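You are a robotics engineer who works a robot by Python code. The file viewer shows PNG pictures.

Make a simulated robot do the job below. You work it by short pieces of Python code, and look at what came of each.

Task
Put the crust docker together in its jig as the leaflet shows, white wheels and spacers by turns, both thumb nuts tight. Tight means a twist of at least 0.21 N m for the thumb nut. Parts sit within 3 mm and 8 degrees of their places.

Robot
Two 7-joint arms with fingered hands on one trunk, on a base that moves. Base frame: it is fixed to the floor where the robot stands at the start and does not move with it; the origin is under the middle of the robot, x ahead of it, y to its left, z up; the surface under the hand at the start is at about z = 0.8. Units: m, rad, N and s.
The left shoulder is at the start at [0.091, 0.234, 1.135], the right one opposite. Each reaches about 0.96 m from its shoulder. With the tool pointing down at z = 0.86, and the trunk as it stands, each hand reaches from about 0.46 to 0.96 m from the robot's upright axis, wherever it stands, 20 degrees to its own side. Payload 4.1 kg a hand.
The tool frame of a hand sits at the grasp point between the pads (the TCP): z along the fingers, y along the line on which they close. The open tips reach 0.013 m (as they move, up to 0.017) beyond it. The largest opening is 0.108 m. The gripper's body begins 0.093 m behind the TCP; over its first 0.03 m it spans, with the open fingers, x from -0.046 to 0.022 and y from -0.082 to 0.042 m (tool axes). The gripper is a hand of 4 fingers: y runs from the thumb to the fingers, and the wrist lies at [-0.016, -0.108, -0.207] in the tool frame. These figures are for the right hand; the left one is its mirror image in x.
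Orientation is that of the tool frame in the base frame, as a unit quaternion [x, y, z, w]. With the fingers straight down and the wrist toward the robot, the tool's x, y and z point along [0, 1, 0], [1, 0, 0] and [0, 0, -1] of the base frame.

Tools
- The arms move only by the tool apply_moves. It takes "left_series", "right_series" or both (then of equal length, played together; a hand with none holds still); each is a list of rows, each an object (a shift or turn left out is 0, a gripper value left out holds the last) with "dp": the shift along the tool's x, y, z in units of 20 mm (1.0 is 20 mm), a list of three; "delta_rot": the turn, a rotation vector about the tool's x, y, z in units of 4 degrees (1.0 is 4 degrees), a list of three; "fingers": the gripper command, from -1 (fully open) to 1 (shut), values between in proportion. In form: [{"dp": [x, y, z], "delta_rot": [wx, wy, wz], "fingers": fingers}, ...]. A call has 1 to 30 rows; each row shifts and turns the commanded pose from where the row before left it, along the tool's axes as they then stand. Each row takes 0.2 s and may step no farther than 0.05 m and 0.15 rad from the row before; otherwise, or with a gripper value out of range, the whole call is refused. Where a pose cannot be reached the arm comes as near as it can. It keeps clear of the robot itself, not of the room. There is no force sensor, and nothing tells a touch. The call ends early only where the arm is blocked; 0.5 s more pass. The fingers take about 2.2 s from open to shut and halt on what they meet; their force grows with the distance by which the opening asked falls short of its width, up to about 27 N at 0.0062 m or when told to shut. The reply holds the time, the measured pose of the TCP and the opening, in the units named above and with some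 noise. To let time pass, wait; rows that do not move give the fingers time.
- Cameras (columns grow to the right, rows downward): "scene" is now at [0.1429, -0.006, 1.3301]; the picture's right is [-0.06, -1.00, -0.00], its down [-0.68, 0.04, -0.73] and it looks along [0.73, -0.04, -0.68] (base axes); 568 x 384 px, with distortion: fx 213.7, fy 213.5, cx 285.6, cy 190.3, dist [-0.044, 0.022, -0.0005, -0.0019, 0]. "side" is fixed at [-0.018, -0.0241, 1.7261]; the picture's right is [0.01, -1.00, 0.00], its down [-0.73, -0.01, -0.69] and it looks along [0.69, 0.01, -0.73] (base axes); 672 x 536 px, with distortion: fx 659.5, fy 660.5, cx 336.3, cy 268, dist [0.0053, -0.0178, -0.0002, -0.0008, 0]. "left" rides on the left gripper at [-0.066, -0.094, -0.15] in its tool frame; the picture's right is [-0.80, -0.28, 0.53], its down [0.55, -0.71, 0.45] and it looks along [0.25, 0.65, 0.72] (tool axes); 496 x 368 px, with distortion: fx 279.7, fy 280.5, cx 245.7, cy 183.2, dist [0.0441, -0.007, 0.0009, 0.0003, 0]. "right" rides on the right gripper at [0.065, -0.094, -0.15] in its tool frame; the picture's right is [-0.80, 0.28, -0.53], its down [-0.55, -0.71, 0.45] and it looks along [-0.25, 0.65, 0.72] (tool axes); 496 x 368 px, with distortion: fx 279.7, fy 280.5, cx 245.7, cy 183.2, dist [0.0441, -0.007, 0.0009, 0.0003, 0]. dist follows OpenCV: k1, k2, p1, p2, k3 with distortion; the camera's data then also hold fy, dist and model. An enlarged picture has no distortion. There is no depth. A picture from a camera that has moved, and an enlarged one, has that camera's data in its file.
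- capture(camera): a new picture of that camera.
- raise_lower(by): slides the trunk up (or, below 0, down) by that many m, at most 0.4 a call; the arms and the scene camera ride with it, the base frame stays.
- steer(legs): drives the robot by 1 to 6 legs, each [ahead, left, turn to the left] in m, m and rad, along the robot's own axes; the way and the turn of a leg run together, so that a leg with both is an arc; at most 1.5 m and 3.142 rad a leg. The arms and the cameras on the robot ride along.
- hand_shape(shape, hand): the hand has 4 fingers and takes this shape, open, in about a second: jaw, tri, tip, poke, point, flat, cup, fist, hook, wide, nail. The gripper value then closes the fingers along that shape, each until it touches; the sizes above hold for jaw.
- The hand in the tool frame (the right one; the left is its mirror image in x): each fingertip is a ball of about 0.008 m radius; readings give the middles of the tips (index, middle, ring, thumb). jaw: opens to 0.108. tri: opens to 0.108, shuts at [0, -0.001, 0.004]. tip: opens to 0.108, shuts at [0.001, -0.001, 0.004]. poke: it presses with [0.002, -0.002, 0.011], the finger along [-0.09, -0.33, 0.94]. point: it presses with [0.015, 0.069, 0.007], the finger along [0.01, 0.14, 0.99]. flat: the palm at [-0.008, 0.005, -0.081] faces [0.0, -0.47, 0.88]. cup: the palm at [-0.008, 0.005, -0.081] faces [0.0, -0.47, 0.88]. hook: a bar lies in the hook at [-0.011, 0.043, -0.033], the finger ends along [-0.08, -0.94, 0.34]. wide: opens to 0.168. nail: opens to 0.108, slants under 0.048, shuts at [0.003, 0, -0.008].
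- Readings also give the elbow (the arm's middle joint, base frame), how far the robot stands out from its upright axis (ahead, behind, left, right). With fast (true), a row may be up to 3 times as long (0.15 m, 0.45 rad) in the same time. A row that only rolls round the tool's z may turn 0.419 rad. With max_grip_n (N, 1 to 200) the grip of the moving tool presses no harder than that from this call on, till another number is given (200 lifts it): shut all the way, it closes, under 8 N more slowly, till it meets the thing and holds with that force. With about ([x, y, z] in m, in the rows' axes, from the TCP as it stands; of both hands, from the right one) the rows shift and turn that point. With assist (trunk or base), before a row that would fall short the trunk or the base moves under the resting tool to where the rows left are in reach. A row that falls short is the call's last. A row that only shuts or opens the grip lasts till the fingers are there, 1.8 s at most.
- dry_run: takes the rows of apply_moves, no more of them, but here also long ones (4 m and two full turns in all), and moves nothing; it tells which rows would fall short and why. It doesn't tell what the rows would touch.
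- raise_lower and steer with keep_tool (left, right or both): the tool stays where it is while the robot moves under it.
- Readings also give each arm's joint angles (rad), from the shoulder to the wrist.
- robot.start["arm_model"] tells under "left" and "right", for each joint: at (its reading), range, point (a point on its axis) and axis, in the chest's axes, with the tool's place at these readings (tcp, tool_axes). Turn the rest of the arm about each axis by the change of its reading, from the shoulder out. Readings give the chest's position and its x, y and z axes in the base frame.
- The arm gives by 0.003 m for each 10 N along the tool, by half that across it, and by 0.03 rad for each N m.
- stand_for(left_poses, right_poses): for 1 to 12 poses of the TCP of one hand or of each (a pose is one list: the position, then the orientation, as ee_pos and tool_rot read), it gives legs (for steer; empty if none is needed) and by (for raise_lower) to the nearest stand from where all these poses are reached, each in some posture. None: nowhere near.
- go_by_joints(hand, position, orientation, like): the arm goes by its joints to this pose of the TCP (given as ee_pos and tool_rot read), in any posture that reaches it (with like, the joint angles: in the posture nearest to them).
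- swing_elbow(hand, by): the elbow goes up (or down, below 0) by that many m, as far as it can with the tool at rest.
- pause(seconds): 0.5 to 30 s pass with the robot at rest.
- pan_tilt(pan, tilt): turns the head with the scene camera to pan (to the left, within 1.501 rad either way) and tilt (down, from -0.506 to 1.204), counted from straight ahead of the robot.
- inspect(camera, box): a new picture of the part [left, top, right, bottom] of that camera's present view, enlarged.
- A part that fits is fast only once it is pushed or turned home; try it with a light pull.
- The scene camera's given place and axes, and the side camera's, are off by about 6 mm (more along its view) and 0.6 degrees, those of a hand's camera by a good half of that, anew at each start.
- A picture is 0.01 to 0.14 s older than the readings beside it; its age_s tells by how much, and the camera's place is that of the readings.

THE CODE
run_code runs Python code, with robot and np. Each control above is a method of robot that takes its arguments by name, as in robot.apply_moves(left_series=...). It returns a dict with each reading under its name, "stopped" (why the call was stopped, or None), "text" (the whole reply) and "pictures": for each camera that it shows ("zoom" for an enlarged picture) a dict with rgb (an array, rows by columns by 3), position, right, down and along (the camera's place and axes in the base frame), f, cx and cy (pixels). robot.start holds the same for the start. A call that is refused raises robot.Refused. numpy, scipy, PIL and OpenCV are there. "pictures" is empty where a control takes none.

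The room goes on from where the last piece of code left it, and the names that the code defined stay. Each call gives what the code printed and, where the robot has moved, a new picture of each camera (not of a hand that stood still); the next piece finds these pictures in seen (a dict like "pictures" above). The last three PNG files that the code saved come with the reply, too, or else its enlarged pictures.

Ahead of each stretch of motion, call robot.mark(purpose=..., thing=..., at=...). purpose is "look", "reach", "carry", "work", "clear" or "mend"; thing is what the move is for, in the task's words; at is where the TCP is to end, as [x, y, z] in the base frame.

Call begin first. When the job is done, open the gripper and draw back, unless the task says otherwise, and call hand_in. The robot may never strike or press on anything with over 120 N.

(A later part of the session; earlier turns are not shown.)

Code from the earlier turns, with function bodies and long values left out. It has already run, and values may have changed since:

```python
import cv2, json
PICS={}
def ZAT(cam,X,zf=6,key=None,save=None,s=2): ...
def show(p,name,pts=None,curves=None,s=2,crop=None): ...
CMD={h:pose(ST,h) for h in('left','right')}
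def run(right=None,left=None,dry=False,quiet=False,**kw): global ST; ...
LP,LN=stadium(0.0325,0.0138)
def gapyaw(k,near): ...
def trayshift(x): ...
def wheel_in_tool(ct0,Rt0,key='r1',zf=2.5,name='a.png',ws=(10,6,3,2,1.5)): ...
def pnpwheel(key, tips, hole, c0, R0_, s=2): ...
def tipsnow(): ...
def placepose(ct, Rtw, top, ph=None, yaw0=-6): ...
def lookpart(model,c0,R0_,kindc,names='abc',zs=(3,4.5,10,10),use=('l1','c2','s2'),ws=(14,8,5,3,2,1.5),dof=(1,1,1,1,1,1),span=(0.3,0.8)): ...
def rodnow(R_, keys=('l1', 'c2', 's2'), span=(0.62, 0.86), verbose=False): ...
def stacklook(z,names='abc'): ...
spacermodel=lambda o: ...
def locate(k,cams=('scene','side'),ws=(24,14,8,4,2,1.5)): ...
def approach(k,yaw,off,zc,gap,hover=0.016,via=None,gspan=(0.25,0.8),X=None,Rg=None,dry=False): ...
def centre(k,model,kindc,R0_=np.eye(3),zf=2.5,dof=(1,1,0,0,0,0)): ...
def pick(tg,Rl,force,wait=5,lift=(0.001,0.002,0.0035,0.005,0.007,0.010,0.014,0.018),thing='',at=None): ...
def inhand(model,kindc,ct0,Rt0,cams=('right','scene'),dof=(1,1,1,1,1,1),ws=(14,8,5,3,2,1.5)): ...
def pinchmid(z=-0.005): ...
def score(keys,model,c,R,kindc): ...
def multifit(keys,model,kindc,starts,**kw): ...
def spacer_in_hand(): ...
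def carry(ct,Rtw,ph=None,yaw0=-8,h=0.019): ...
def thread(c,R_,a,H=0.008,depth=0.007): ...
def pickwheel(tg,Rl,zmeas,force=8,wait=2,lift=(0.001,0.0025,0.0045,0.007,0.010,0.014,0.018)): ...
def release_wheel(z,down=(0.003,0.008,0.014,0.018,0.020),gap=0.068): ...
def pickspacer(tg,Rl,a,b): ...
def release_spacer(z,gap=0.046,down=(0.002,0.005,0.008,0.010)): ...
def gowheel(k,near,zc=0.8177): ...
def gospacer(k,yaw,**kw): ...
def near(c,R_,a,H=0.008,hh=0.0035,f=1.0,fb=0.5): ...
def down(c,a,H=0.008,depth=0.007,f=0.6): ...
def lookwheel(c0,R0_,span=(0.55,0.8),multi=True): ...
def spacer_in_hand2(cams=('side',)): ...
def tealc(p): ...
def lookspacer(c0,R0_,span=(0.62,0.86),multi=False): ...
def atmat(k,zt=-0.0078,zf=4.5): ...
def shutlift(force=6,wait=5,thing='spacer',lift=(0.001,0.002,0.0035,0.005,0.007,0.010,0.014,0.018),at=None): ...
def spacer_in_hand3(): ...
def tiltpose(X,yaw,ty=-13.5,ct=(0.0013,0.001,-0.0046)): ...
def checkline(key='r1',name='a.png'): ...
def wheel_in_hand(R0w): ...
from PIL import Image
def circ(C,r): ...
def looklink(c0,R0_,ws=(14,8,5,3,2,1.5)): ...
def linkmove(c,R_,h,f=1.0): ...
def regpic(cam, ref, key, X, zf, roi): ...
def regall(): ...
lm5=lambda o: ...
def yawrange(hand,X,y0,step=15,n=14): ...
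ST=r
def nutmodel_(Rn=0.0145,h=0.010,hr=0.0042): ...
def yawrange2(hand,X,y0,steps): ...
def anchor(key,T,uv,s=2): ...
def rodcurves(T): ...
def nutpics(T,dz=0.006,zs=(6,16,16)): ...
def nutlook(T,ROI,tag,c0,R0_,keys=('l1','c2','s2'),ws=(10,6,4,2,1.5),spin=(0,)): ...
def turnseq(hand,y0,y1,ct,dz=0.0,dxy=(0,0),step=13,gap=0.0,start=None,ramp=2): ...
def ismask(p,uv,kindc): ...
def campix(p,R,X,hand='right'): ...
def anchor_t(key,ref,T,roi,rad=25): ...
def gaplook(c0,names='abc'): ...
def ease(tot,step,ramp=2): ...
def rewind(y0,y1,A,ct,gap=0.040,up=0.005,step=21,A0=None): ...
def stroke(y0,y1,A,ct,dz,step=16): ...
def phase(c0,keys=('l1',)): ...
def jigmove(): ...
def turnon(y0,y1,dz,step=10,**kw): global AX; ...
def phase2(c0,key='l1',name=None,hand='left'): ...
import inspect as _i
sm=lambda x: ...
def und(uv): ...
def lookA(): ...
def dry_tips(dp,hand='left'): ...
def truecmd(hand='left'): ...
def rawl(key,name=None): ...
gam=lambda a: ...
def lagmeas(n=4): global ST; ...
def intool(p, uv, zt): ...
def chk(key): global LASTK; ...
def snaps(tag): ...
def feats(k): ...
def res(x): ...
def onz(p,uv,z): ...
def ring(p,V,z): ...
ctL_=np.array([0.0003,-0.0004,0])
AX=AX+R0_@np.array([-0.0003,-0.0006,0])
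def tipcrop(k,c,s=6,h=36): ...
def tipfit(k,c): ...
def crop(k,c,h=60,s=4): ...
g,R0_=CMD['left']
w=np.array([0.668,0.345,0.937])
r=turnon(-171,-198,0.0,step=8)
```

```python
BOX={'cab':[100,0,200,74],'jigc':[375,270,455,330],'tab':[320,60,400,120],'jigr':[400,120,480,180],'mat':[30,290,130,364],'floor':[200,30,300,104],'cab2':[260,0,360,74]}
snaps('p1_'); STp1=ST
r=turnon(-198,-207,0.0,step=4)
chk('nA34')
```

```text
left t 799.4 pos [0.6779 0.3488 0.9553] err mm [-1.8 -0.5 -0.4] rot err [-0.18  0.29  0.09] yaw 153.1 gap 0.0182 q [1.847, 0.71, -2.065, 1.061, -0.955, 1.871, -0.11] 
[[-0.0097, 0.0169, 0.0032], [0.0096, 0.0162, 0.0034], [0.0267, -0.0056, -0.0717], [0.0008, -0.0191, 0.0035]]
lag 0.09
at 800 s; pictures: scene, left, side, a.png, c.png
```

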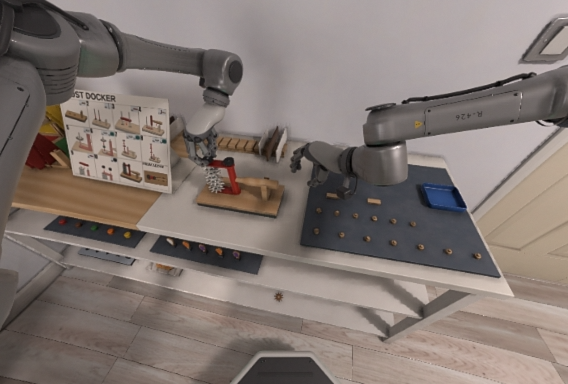

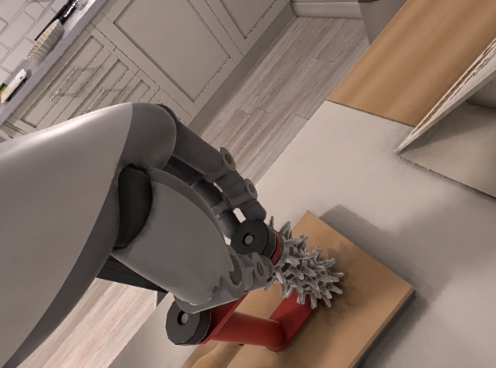

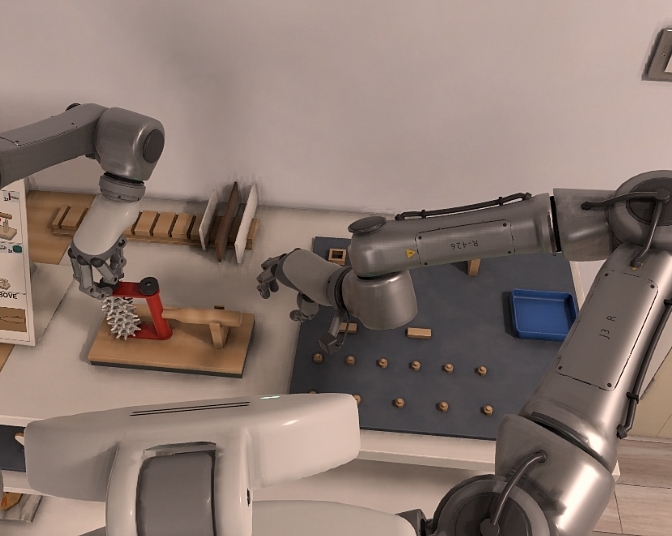

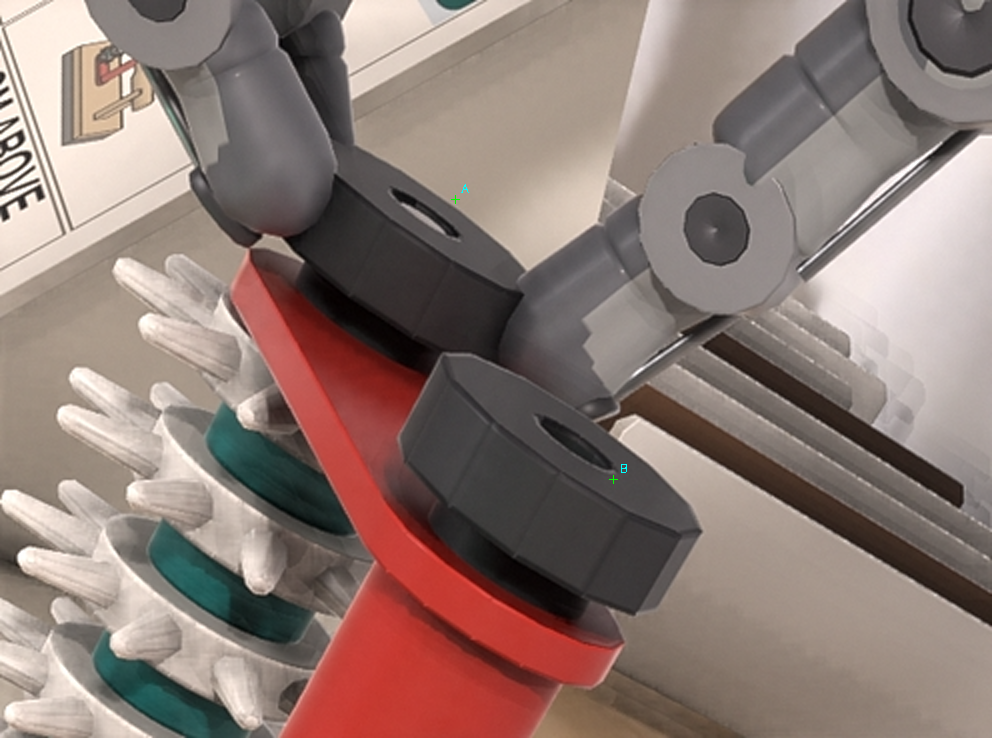

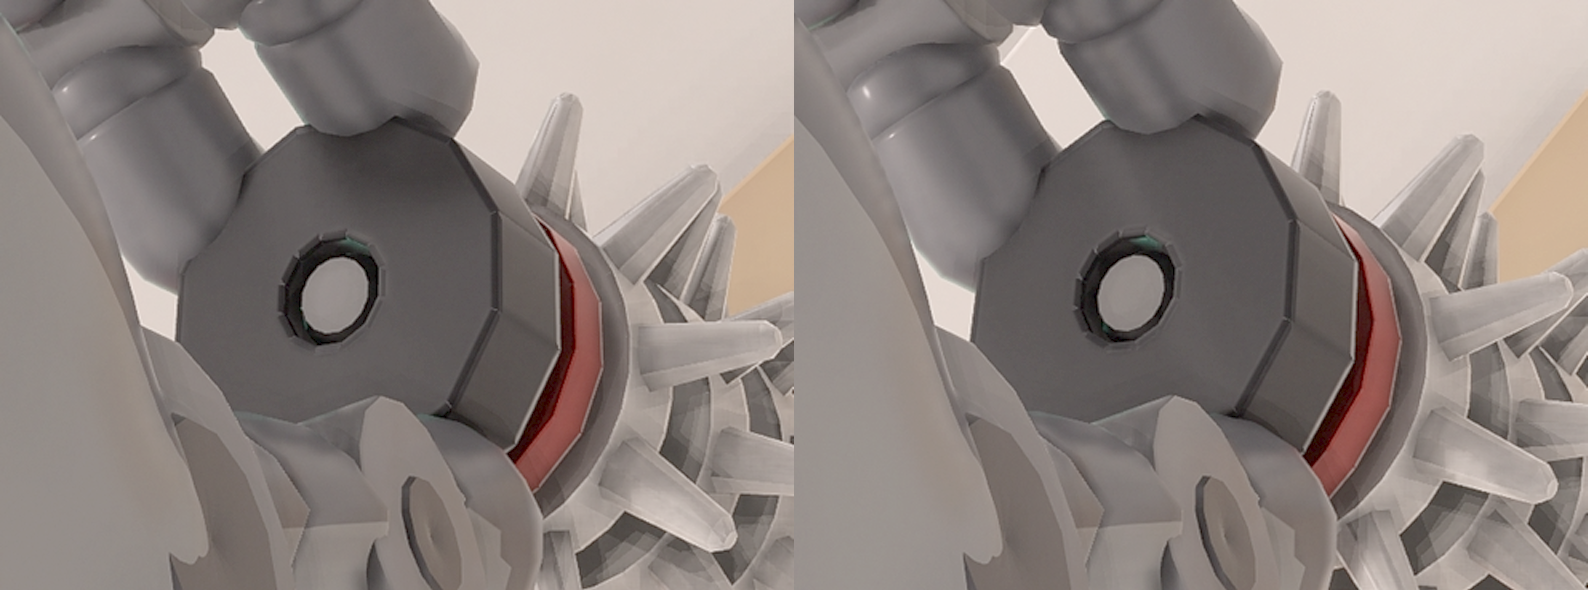

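```python
for k,c,yw in [('nA24',(348,317),-156),('nA27',(338,291),-193),('nA28',(337,292),-218),('nA29',(343,291),-243),('nA30',(383,270),-267),('nA31',(340,315),-154),('nA32',(339,294),-171),('nA33',(335,295),-198),('nA34',(337,292),-207)]:
    c,m,r,H,ph=tipfit(k,c); print(k,yw,(c*1.6).round(1),m.round(2),round(r,2),H[16],'world %.1f'%((ph-yw)%22.5))
def topfit(k,c):
    # outer corners are partly hidden: fit the rim of the hole instead
    p=PICS[k]; return None
ims=[gam(cv2.resize(PICS[k]['rgb'][int(c[1]/1.6)-50:int(c[1]/1.6)+50,int(c[0]/1.6)-50:int(c[0]/1.6)+50],None,fx=4,fy=4,interpolation=cv2.INTER_CUBIC)) for k,c in [('nB3',(348,296)),('nA14',(347,295)),('nA24',(342,313)),('nA27',(331,286)),('nA29',(337,287)),('nA31',(337,313)),('nA33',(333,291)),('nA34',(335,290))]]
Image.fromarray(np.vstack([np.hstack(ims[:4]),np.hstack(ims[4:])])).save('a.png')
```

```text
nA24 -156 [346.4 317.2] [-1.26 -2.94] 3.01 19 world 6.5
nA27 -193 [336.8 290.9] [-1.22 -0.49] 3.01 22 world 7.3
nA28 -218 [336.6 292.7] [-1.15 -0.62] 3.01 20 world 7.5
nA29 -243 [342.  291.3] [-1.62 -0.77] 3.01 21 world 7.4
nA30 -267 [383.  270.2] [-5.46 -1.1 ] 3.04 24 world 7.0
nA31 -154 [338.8 314.4] [-0.74 -2.38] 3.02 23 world 6.5
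nA32 -171 [337.9 293.5] [-1.24 -0.74] 3.02 21 world 7.9
nA33 -198 [334.2 294.6] [-0.91 -0.65] 3.01 22 world 7.4
nA34 -207 [336.2 292.3] [-1.14 -0.58] 3.01 20 world 7.1
at 800 s; pictures: a.png
```

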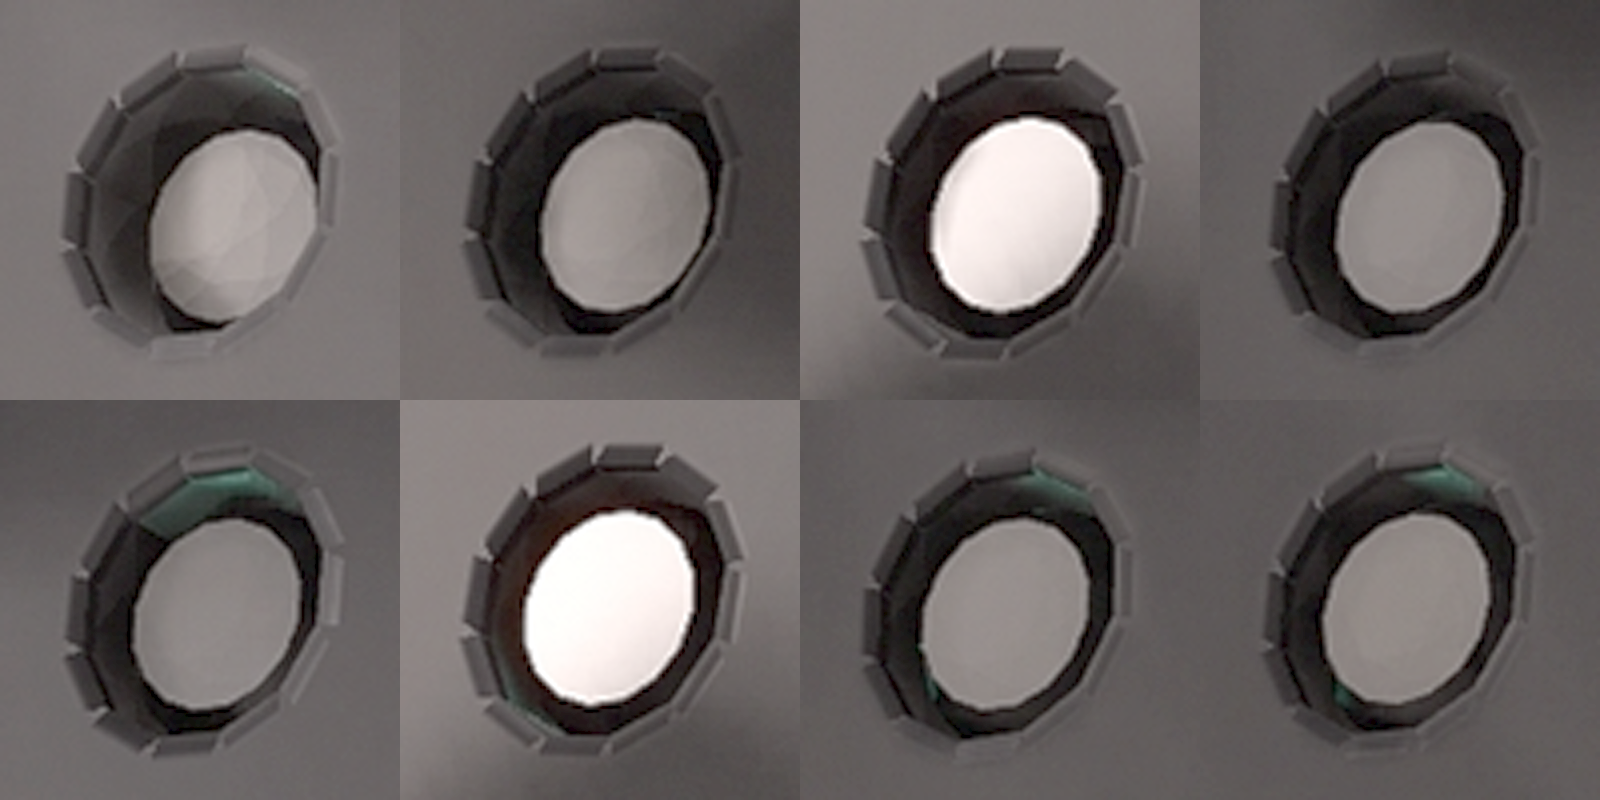

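```python
r=turnon(-207,-226,0.0,step=7)
chk('nA35')
```

```text
left t 801.1 pos [0.6775 0.3485 0.9555] err mm [-2.3 -0.8 -0.2] rot err [-0.15  0.06  0.16] yaw 134.2 gap 0.0178 q [1.89, 0.721, -2.051, 1.178, -1.117, 1.815, -0.33] 
[[-0.0111, 0.0183, 0.0051], [0.0096, 0.0138, 0.0036], [0.0267, -0.0056, -0.0717], [0.0008, -0.0191, 0.0035]]
lag 0.16
at 801 s; pictures: scene, left, side, a.png, c.png
```

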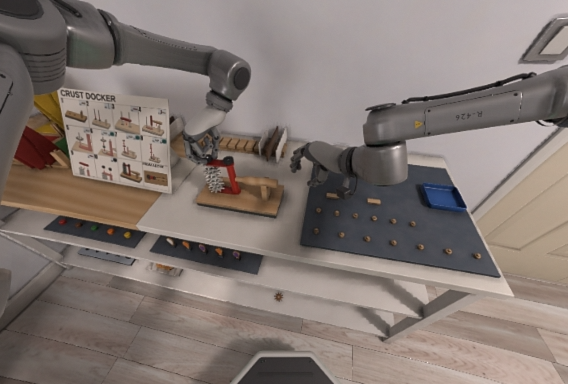

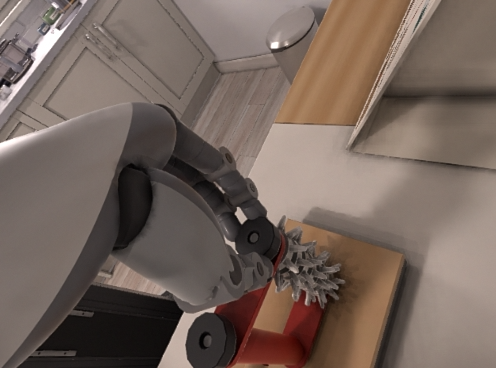

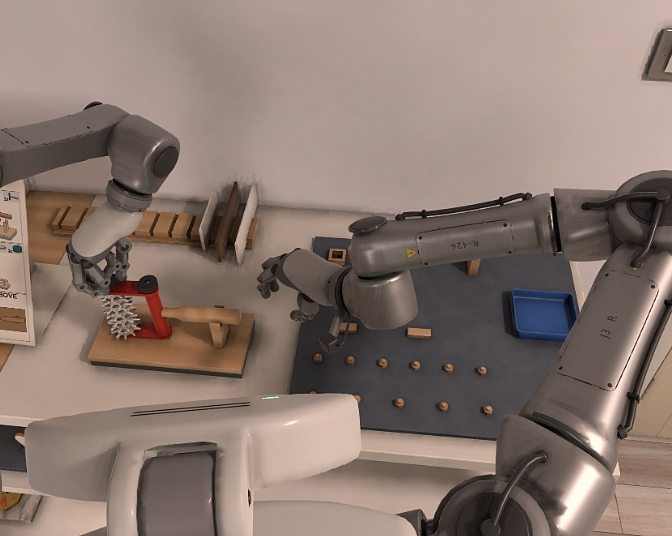

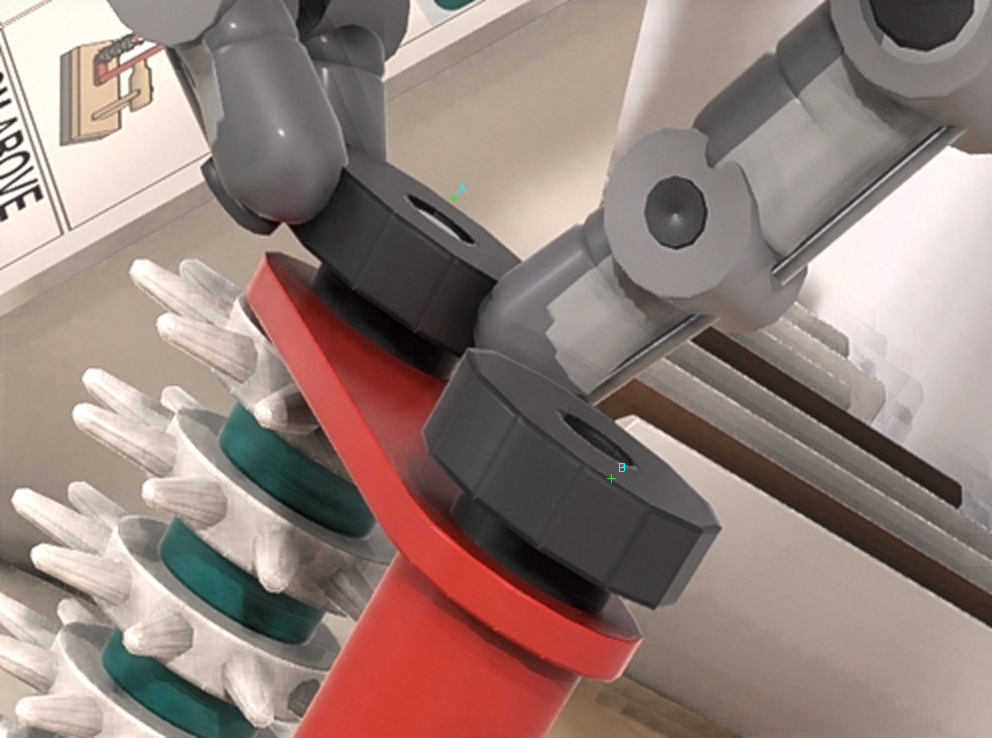

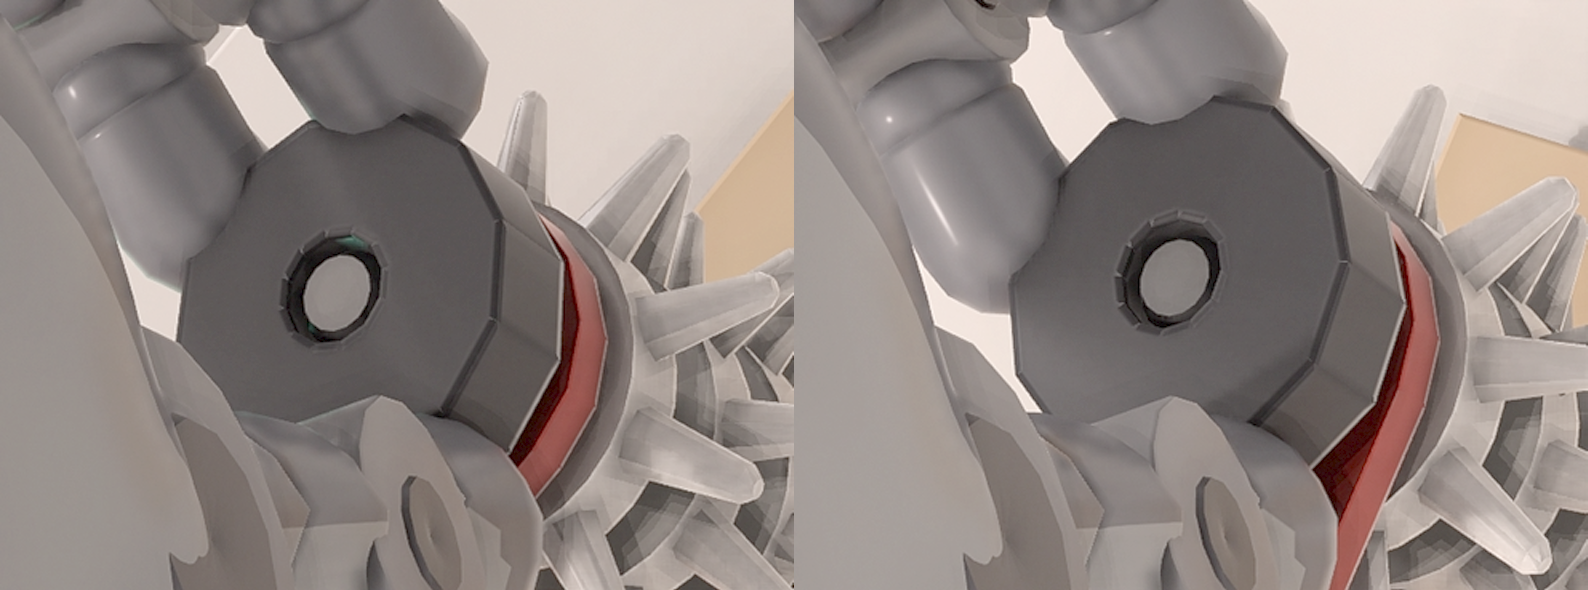

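```python
robot.mark(purpose='work',thing='thumb nut on the wheel rod',at=[float(a) for a in AX])
AX=AX+[0.0003,0.0003,-0.0002]
r=run(left=rewind(-226,-149,AX,ctL_,gap=0.042,step=18)); print(r['left_fingertips'])
LASTK='nA31'; chk('nA36')
```

```text
left t 804.2 pos [0.6795 0.3482 0.9562] err mm [-0.2 -1.   0.7] rot err [0.38 0.44 0.02] yaw -149.0 gap 0.0411 q [1.728, 0.838, -2.012, 1.011, -0.543, 1.728, 0.71] 
[[-0.0094, 0.0291, 0.0048], [0.0095, 0.0287, 0.0058], [0.0272, -0.0072, -0.0596], [0.0019, -0.0284, 0.003]]
lag 0.02
at 804 s; pictures: scene, left, side, a.png, c.png
```

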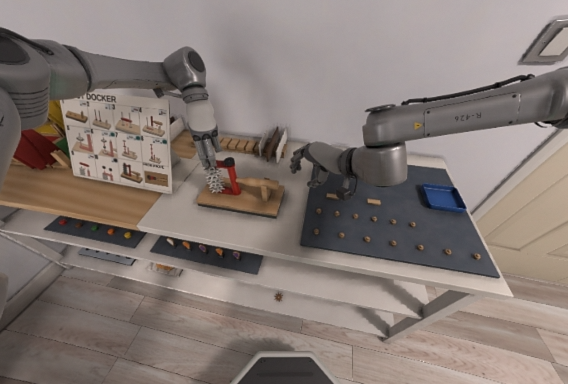

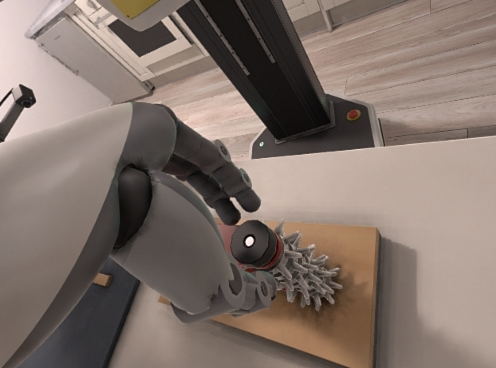

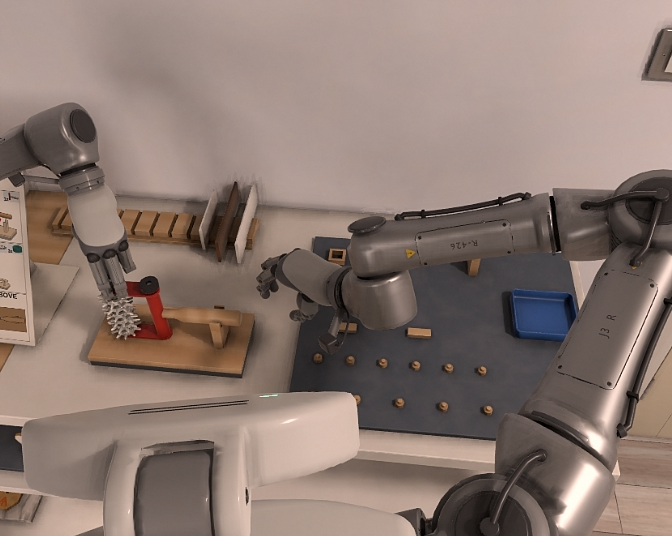

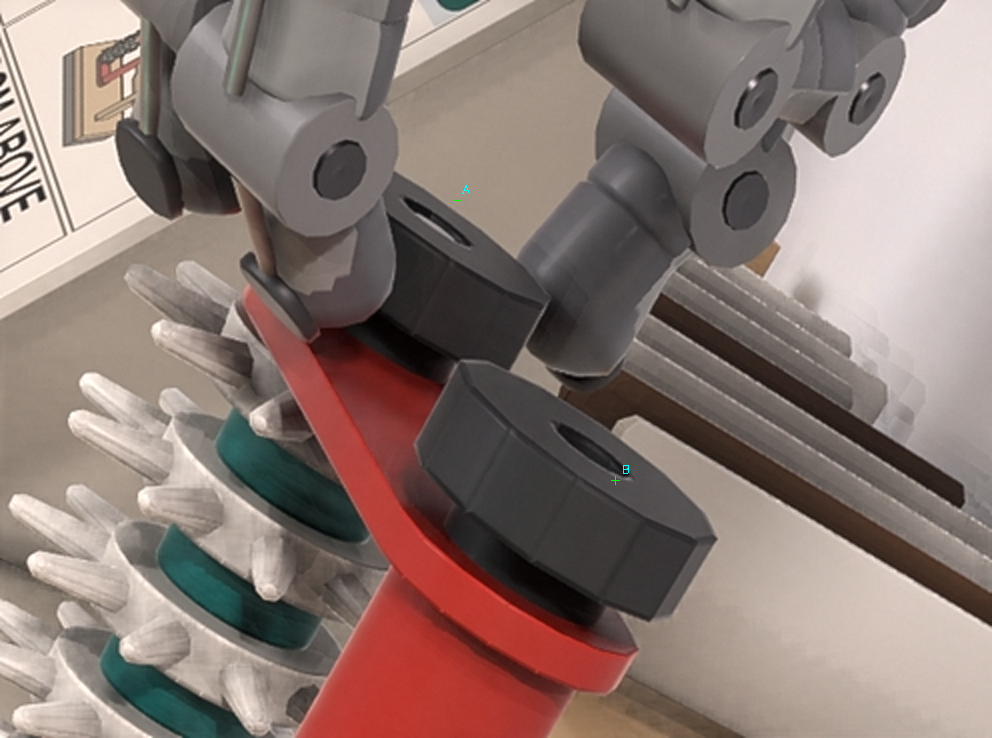

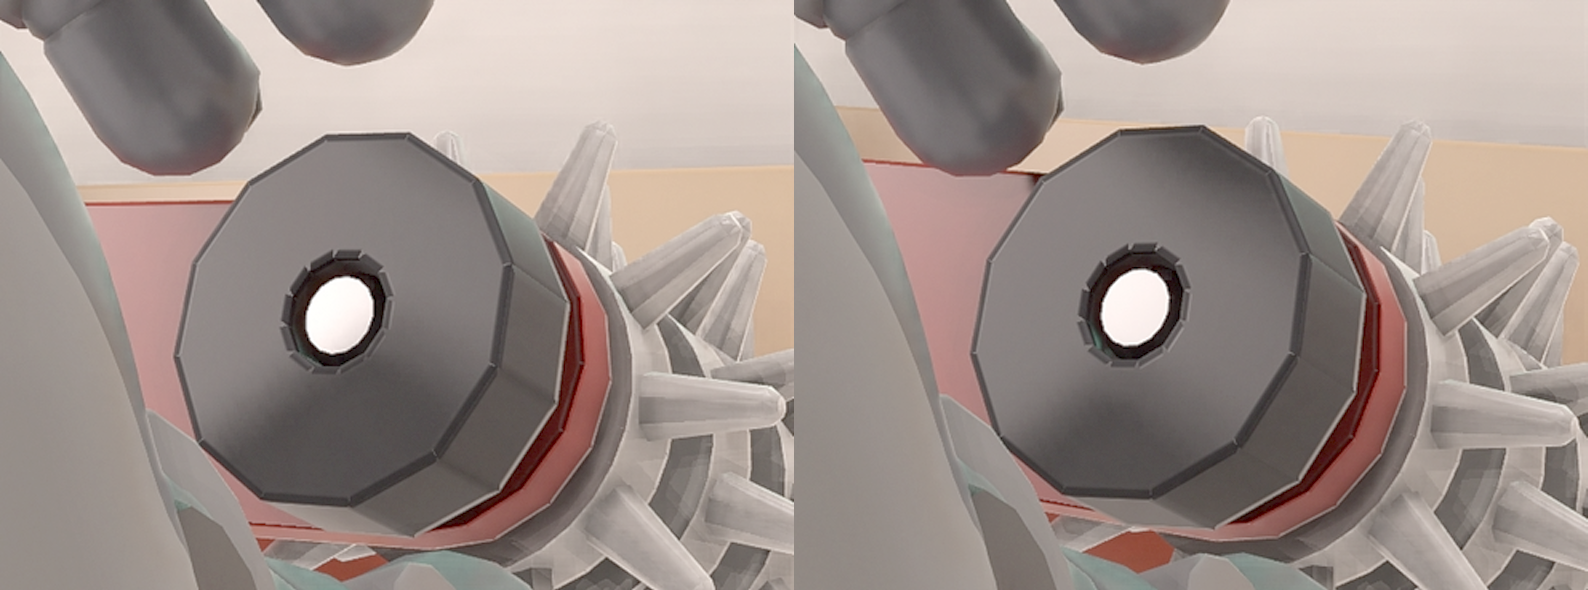

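```python
AX=AX+[0,0,0.0002]; R0_=CMD['left'][1]; g=AX-R0_@ctL_
r=run(left=[(g,R0_,0.0)]*7+stroke(-149,-164,AX,ctL_,0.0,step=5)[1:],max_grip_n=27); print(r['left_fingertips'])
LASTK='nA32'; chk('nA37')
```

```text
left t 808.1 pos [0.679  0.3485 0.956 ] err mm [-0.7 -0.8  0.3] rot err [-0.16 -0.02  0.74] yaw -163.3 gap 0.019 q [1.751, 0.791, -2.035, 0.983, -0.623, 1.806, 0.496] 
[[-0.0097, 0.0171, 0.004], [0.0107, 0.0158, 0.0038], [0.0271, -0.0057, -0.0707], [0.001, -0.0197, 0.0027]]
lag 0.74
at 808 s; pictures: scene, left, side, a.png, c.png
```

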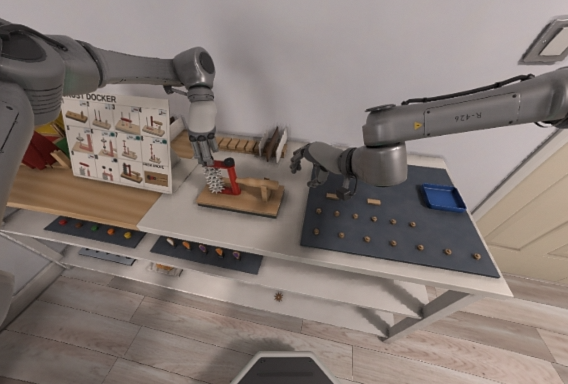

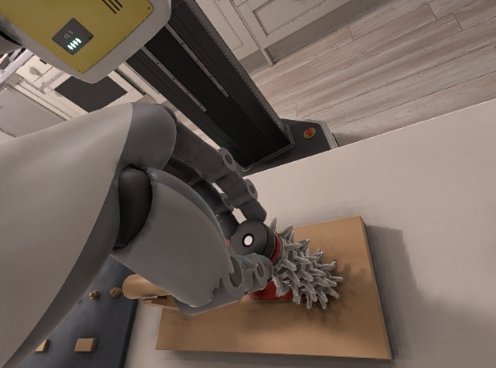

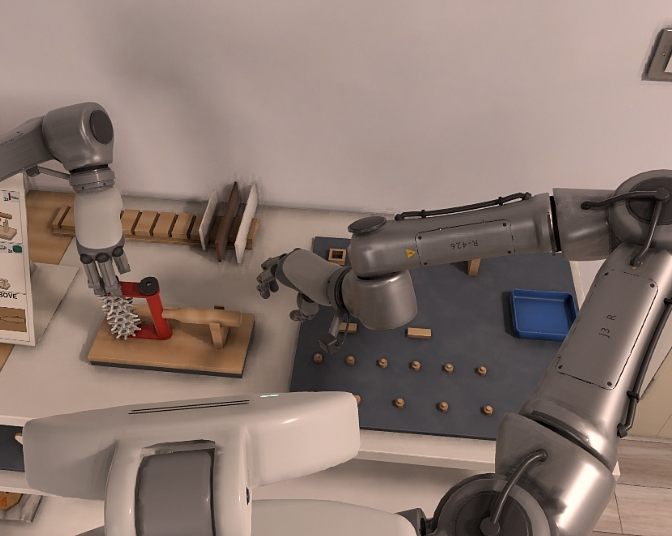

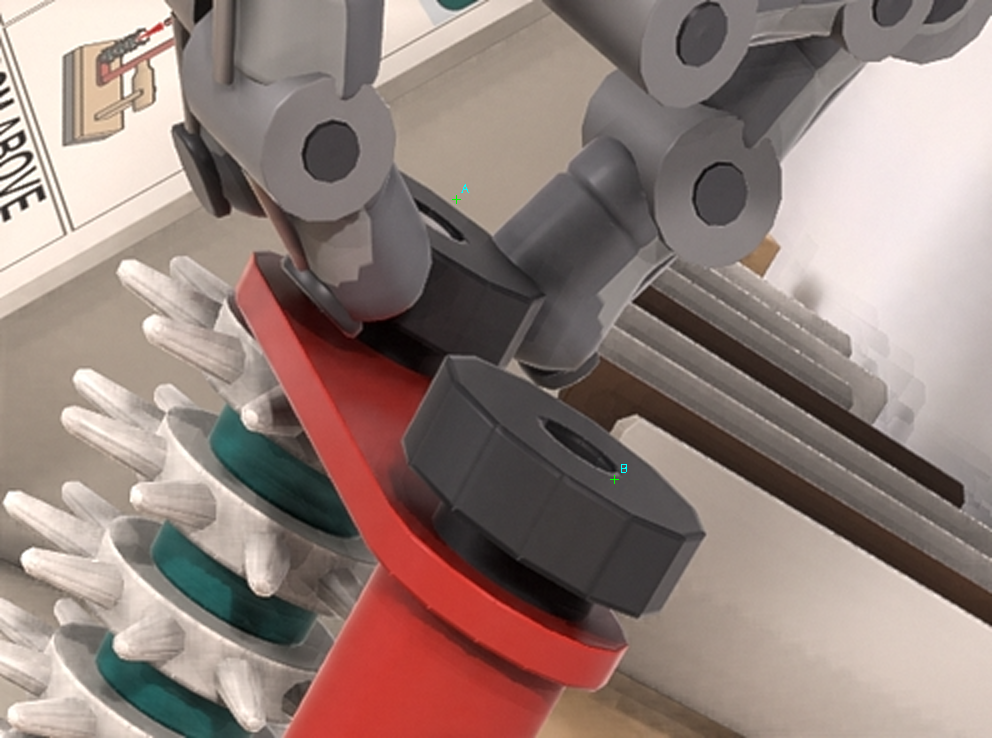

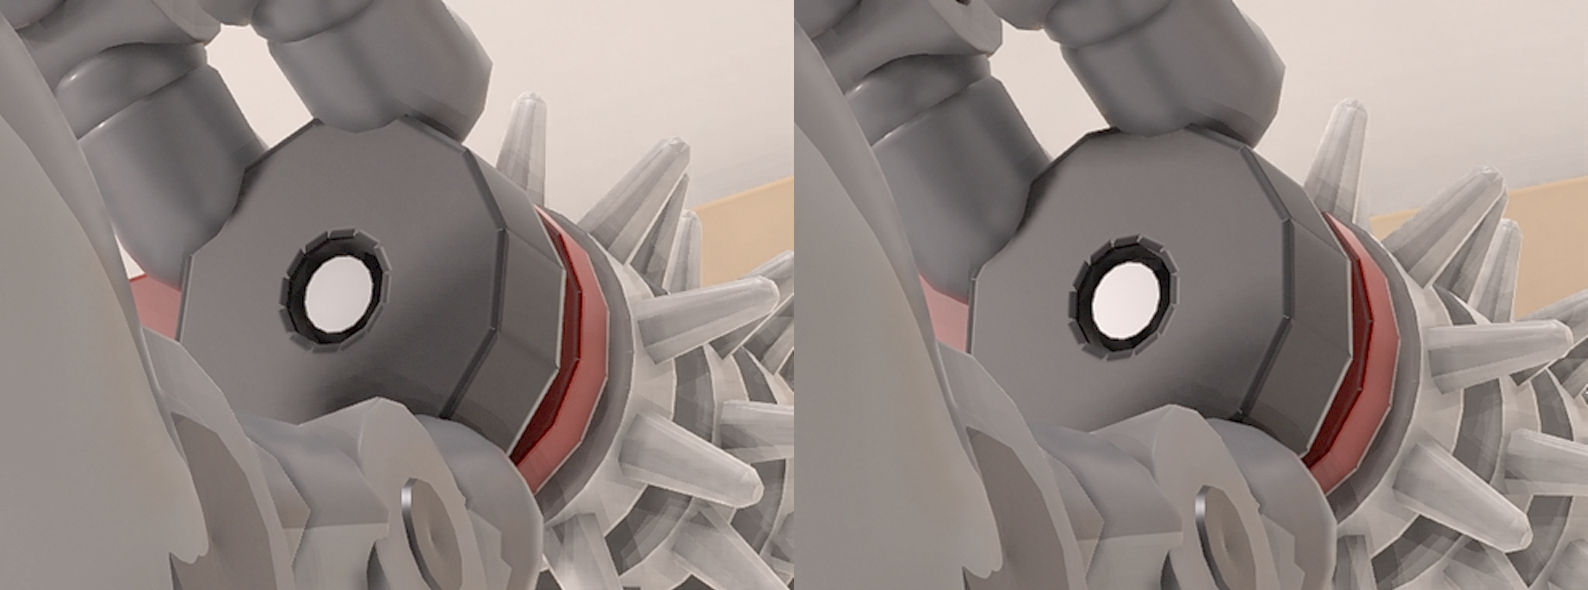

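```python
r=turnon(-164,-171,0.0,step=3.5)
chk('nA38')
```

```text
left t 809.4 pos [0.6794 0.3474 0.9549] err mm [-0.3 -1.9 -0.8] rot err [0.15 0.17 0.49] yaw -170.5 gap 0.0185 q [1.761, 0.766, -2.037, 0.974, -0.681, 1.843, 0.393] 
[[-0.0106, 0.0159, 0.0037], [0.0089, 0.0171, 0.0037], [0.0271, -0.0057, -0.0707], [0.001, -0.0197, 0.0027]]
lag 0.49
at 809 s; pictures: scene, left, side, a.png, c.png
```

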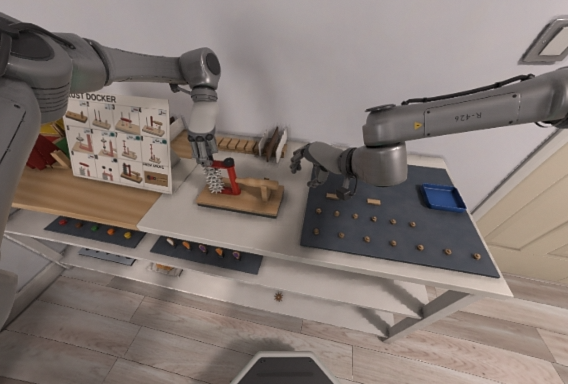

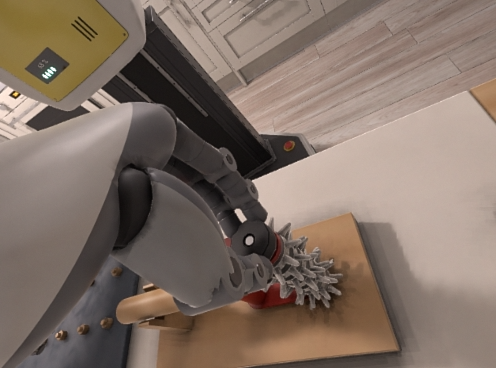

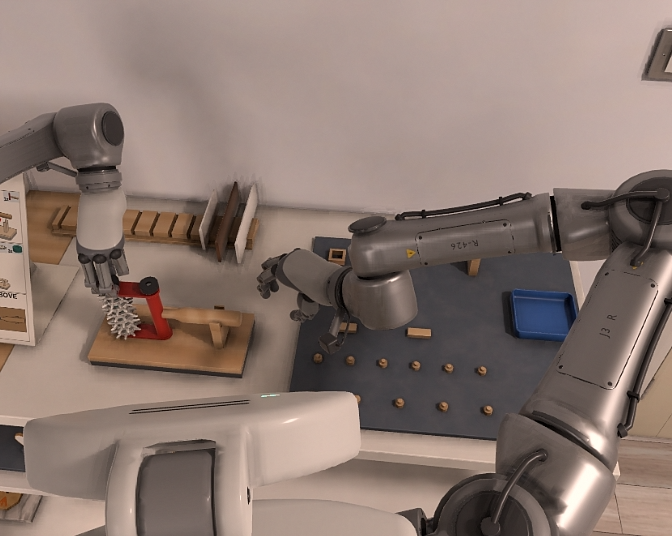

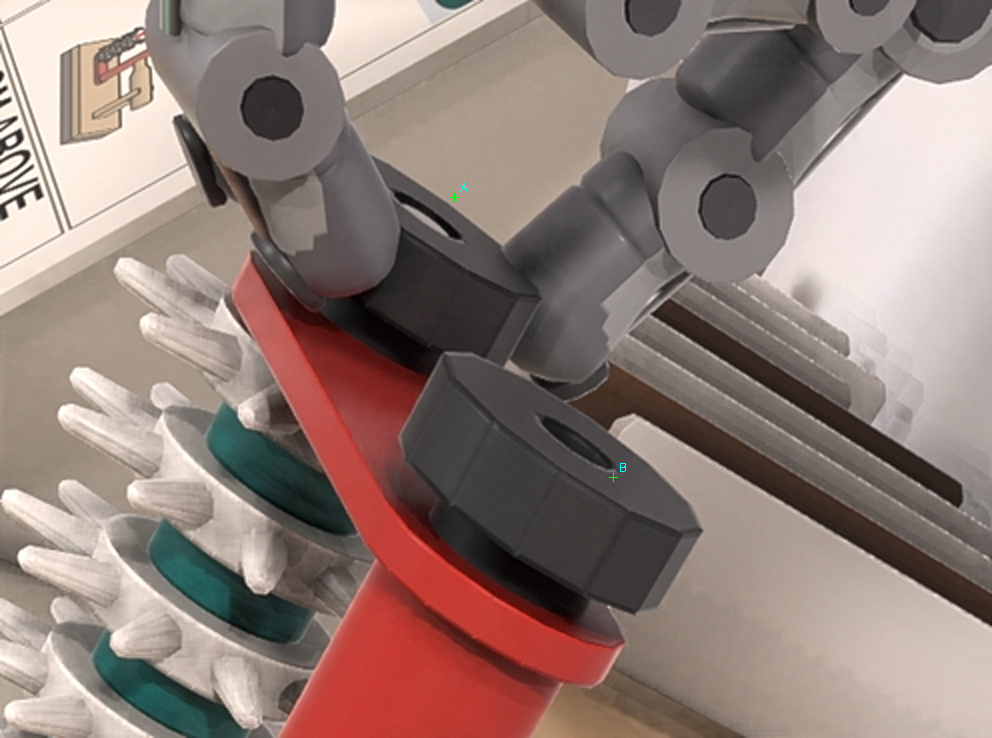

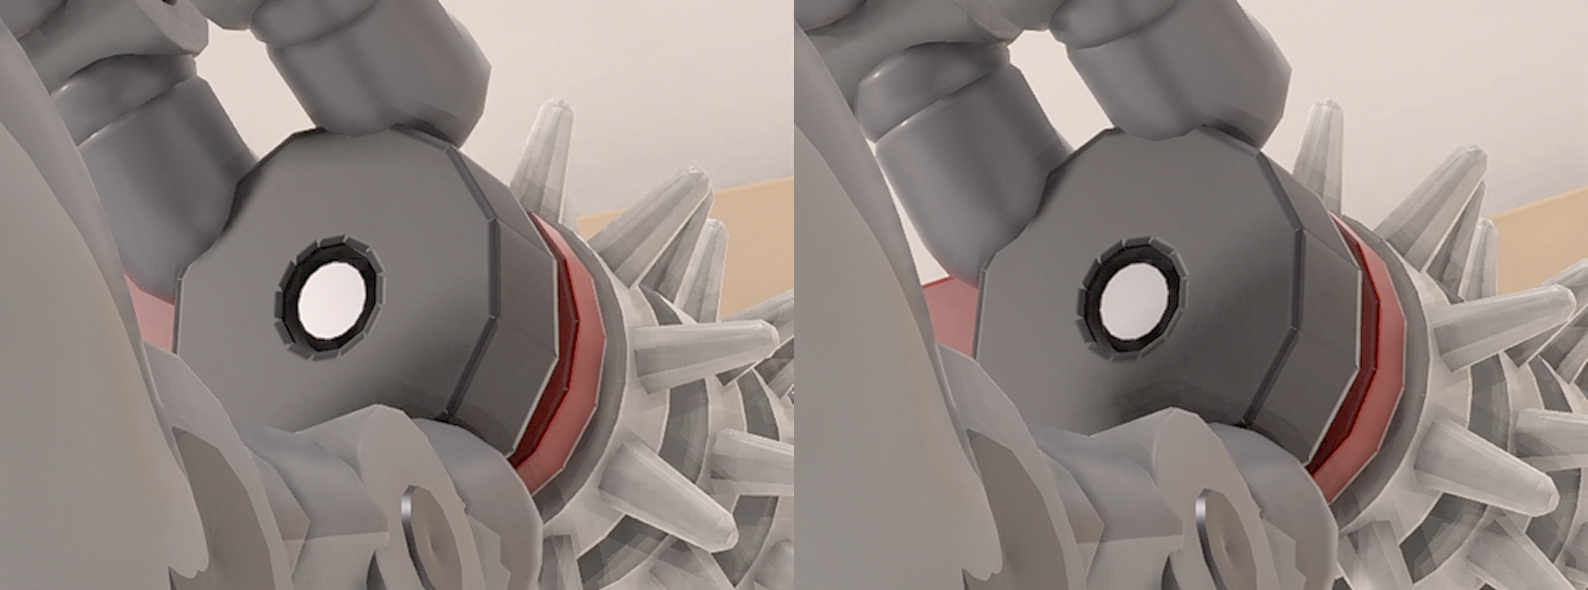

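```python
print(np.abs(LP).max(0))
ZAT('right',[np.array([0.676,0.335,0.935])],6,'g_r'); ZAT('left',[np.array([0.685,0.36,0.935])],5,'g_l'); ZAT('side',[np.array([0.676,0.32,0.935])],8,'g_s'); ZAT('scene',[np.array([0.676,0.32,0.935])],8,'g_c')
Image.fromarray(gam(show(PICS['g_r'],None,s=3))).save('a.png'); Image.fromarray(gam(show(PICS['g_l'],None,s=3))).save('b.png')
```

```text
[0.0462 0.0138]
at 809 s; pictures: a.png, b.png
```

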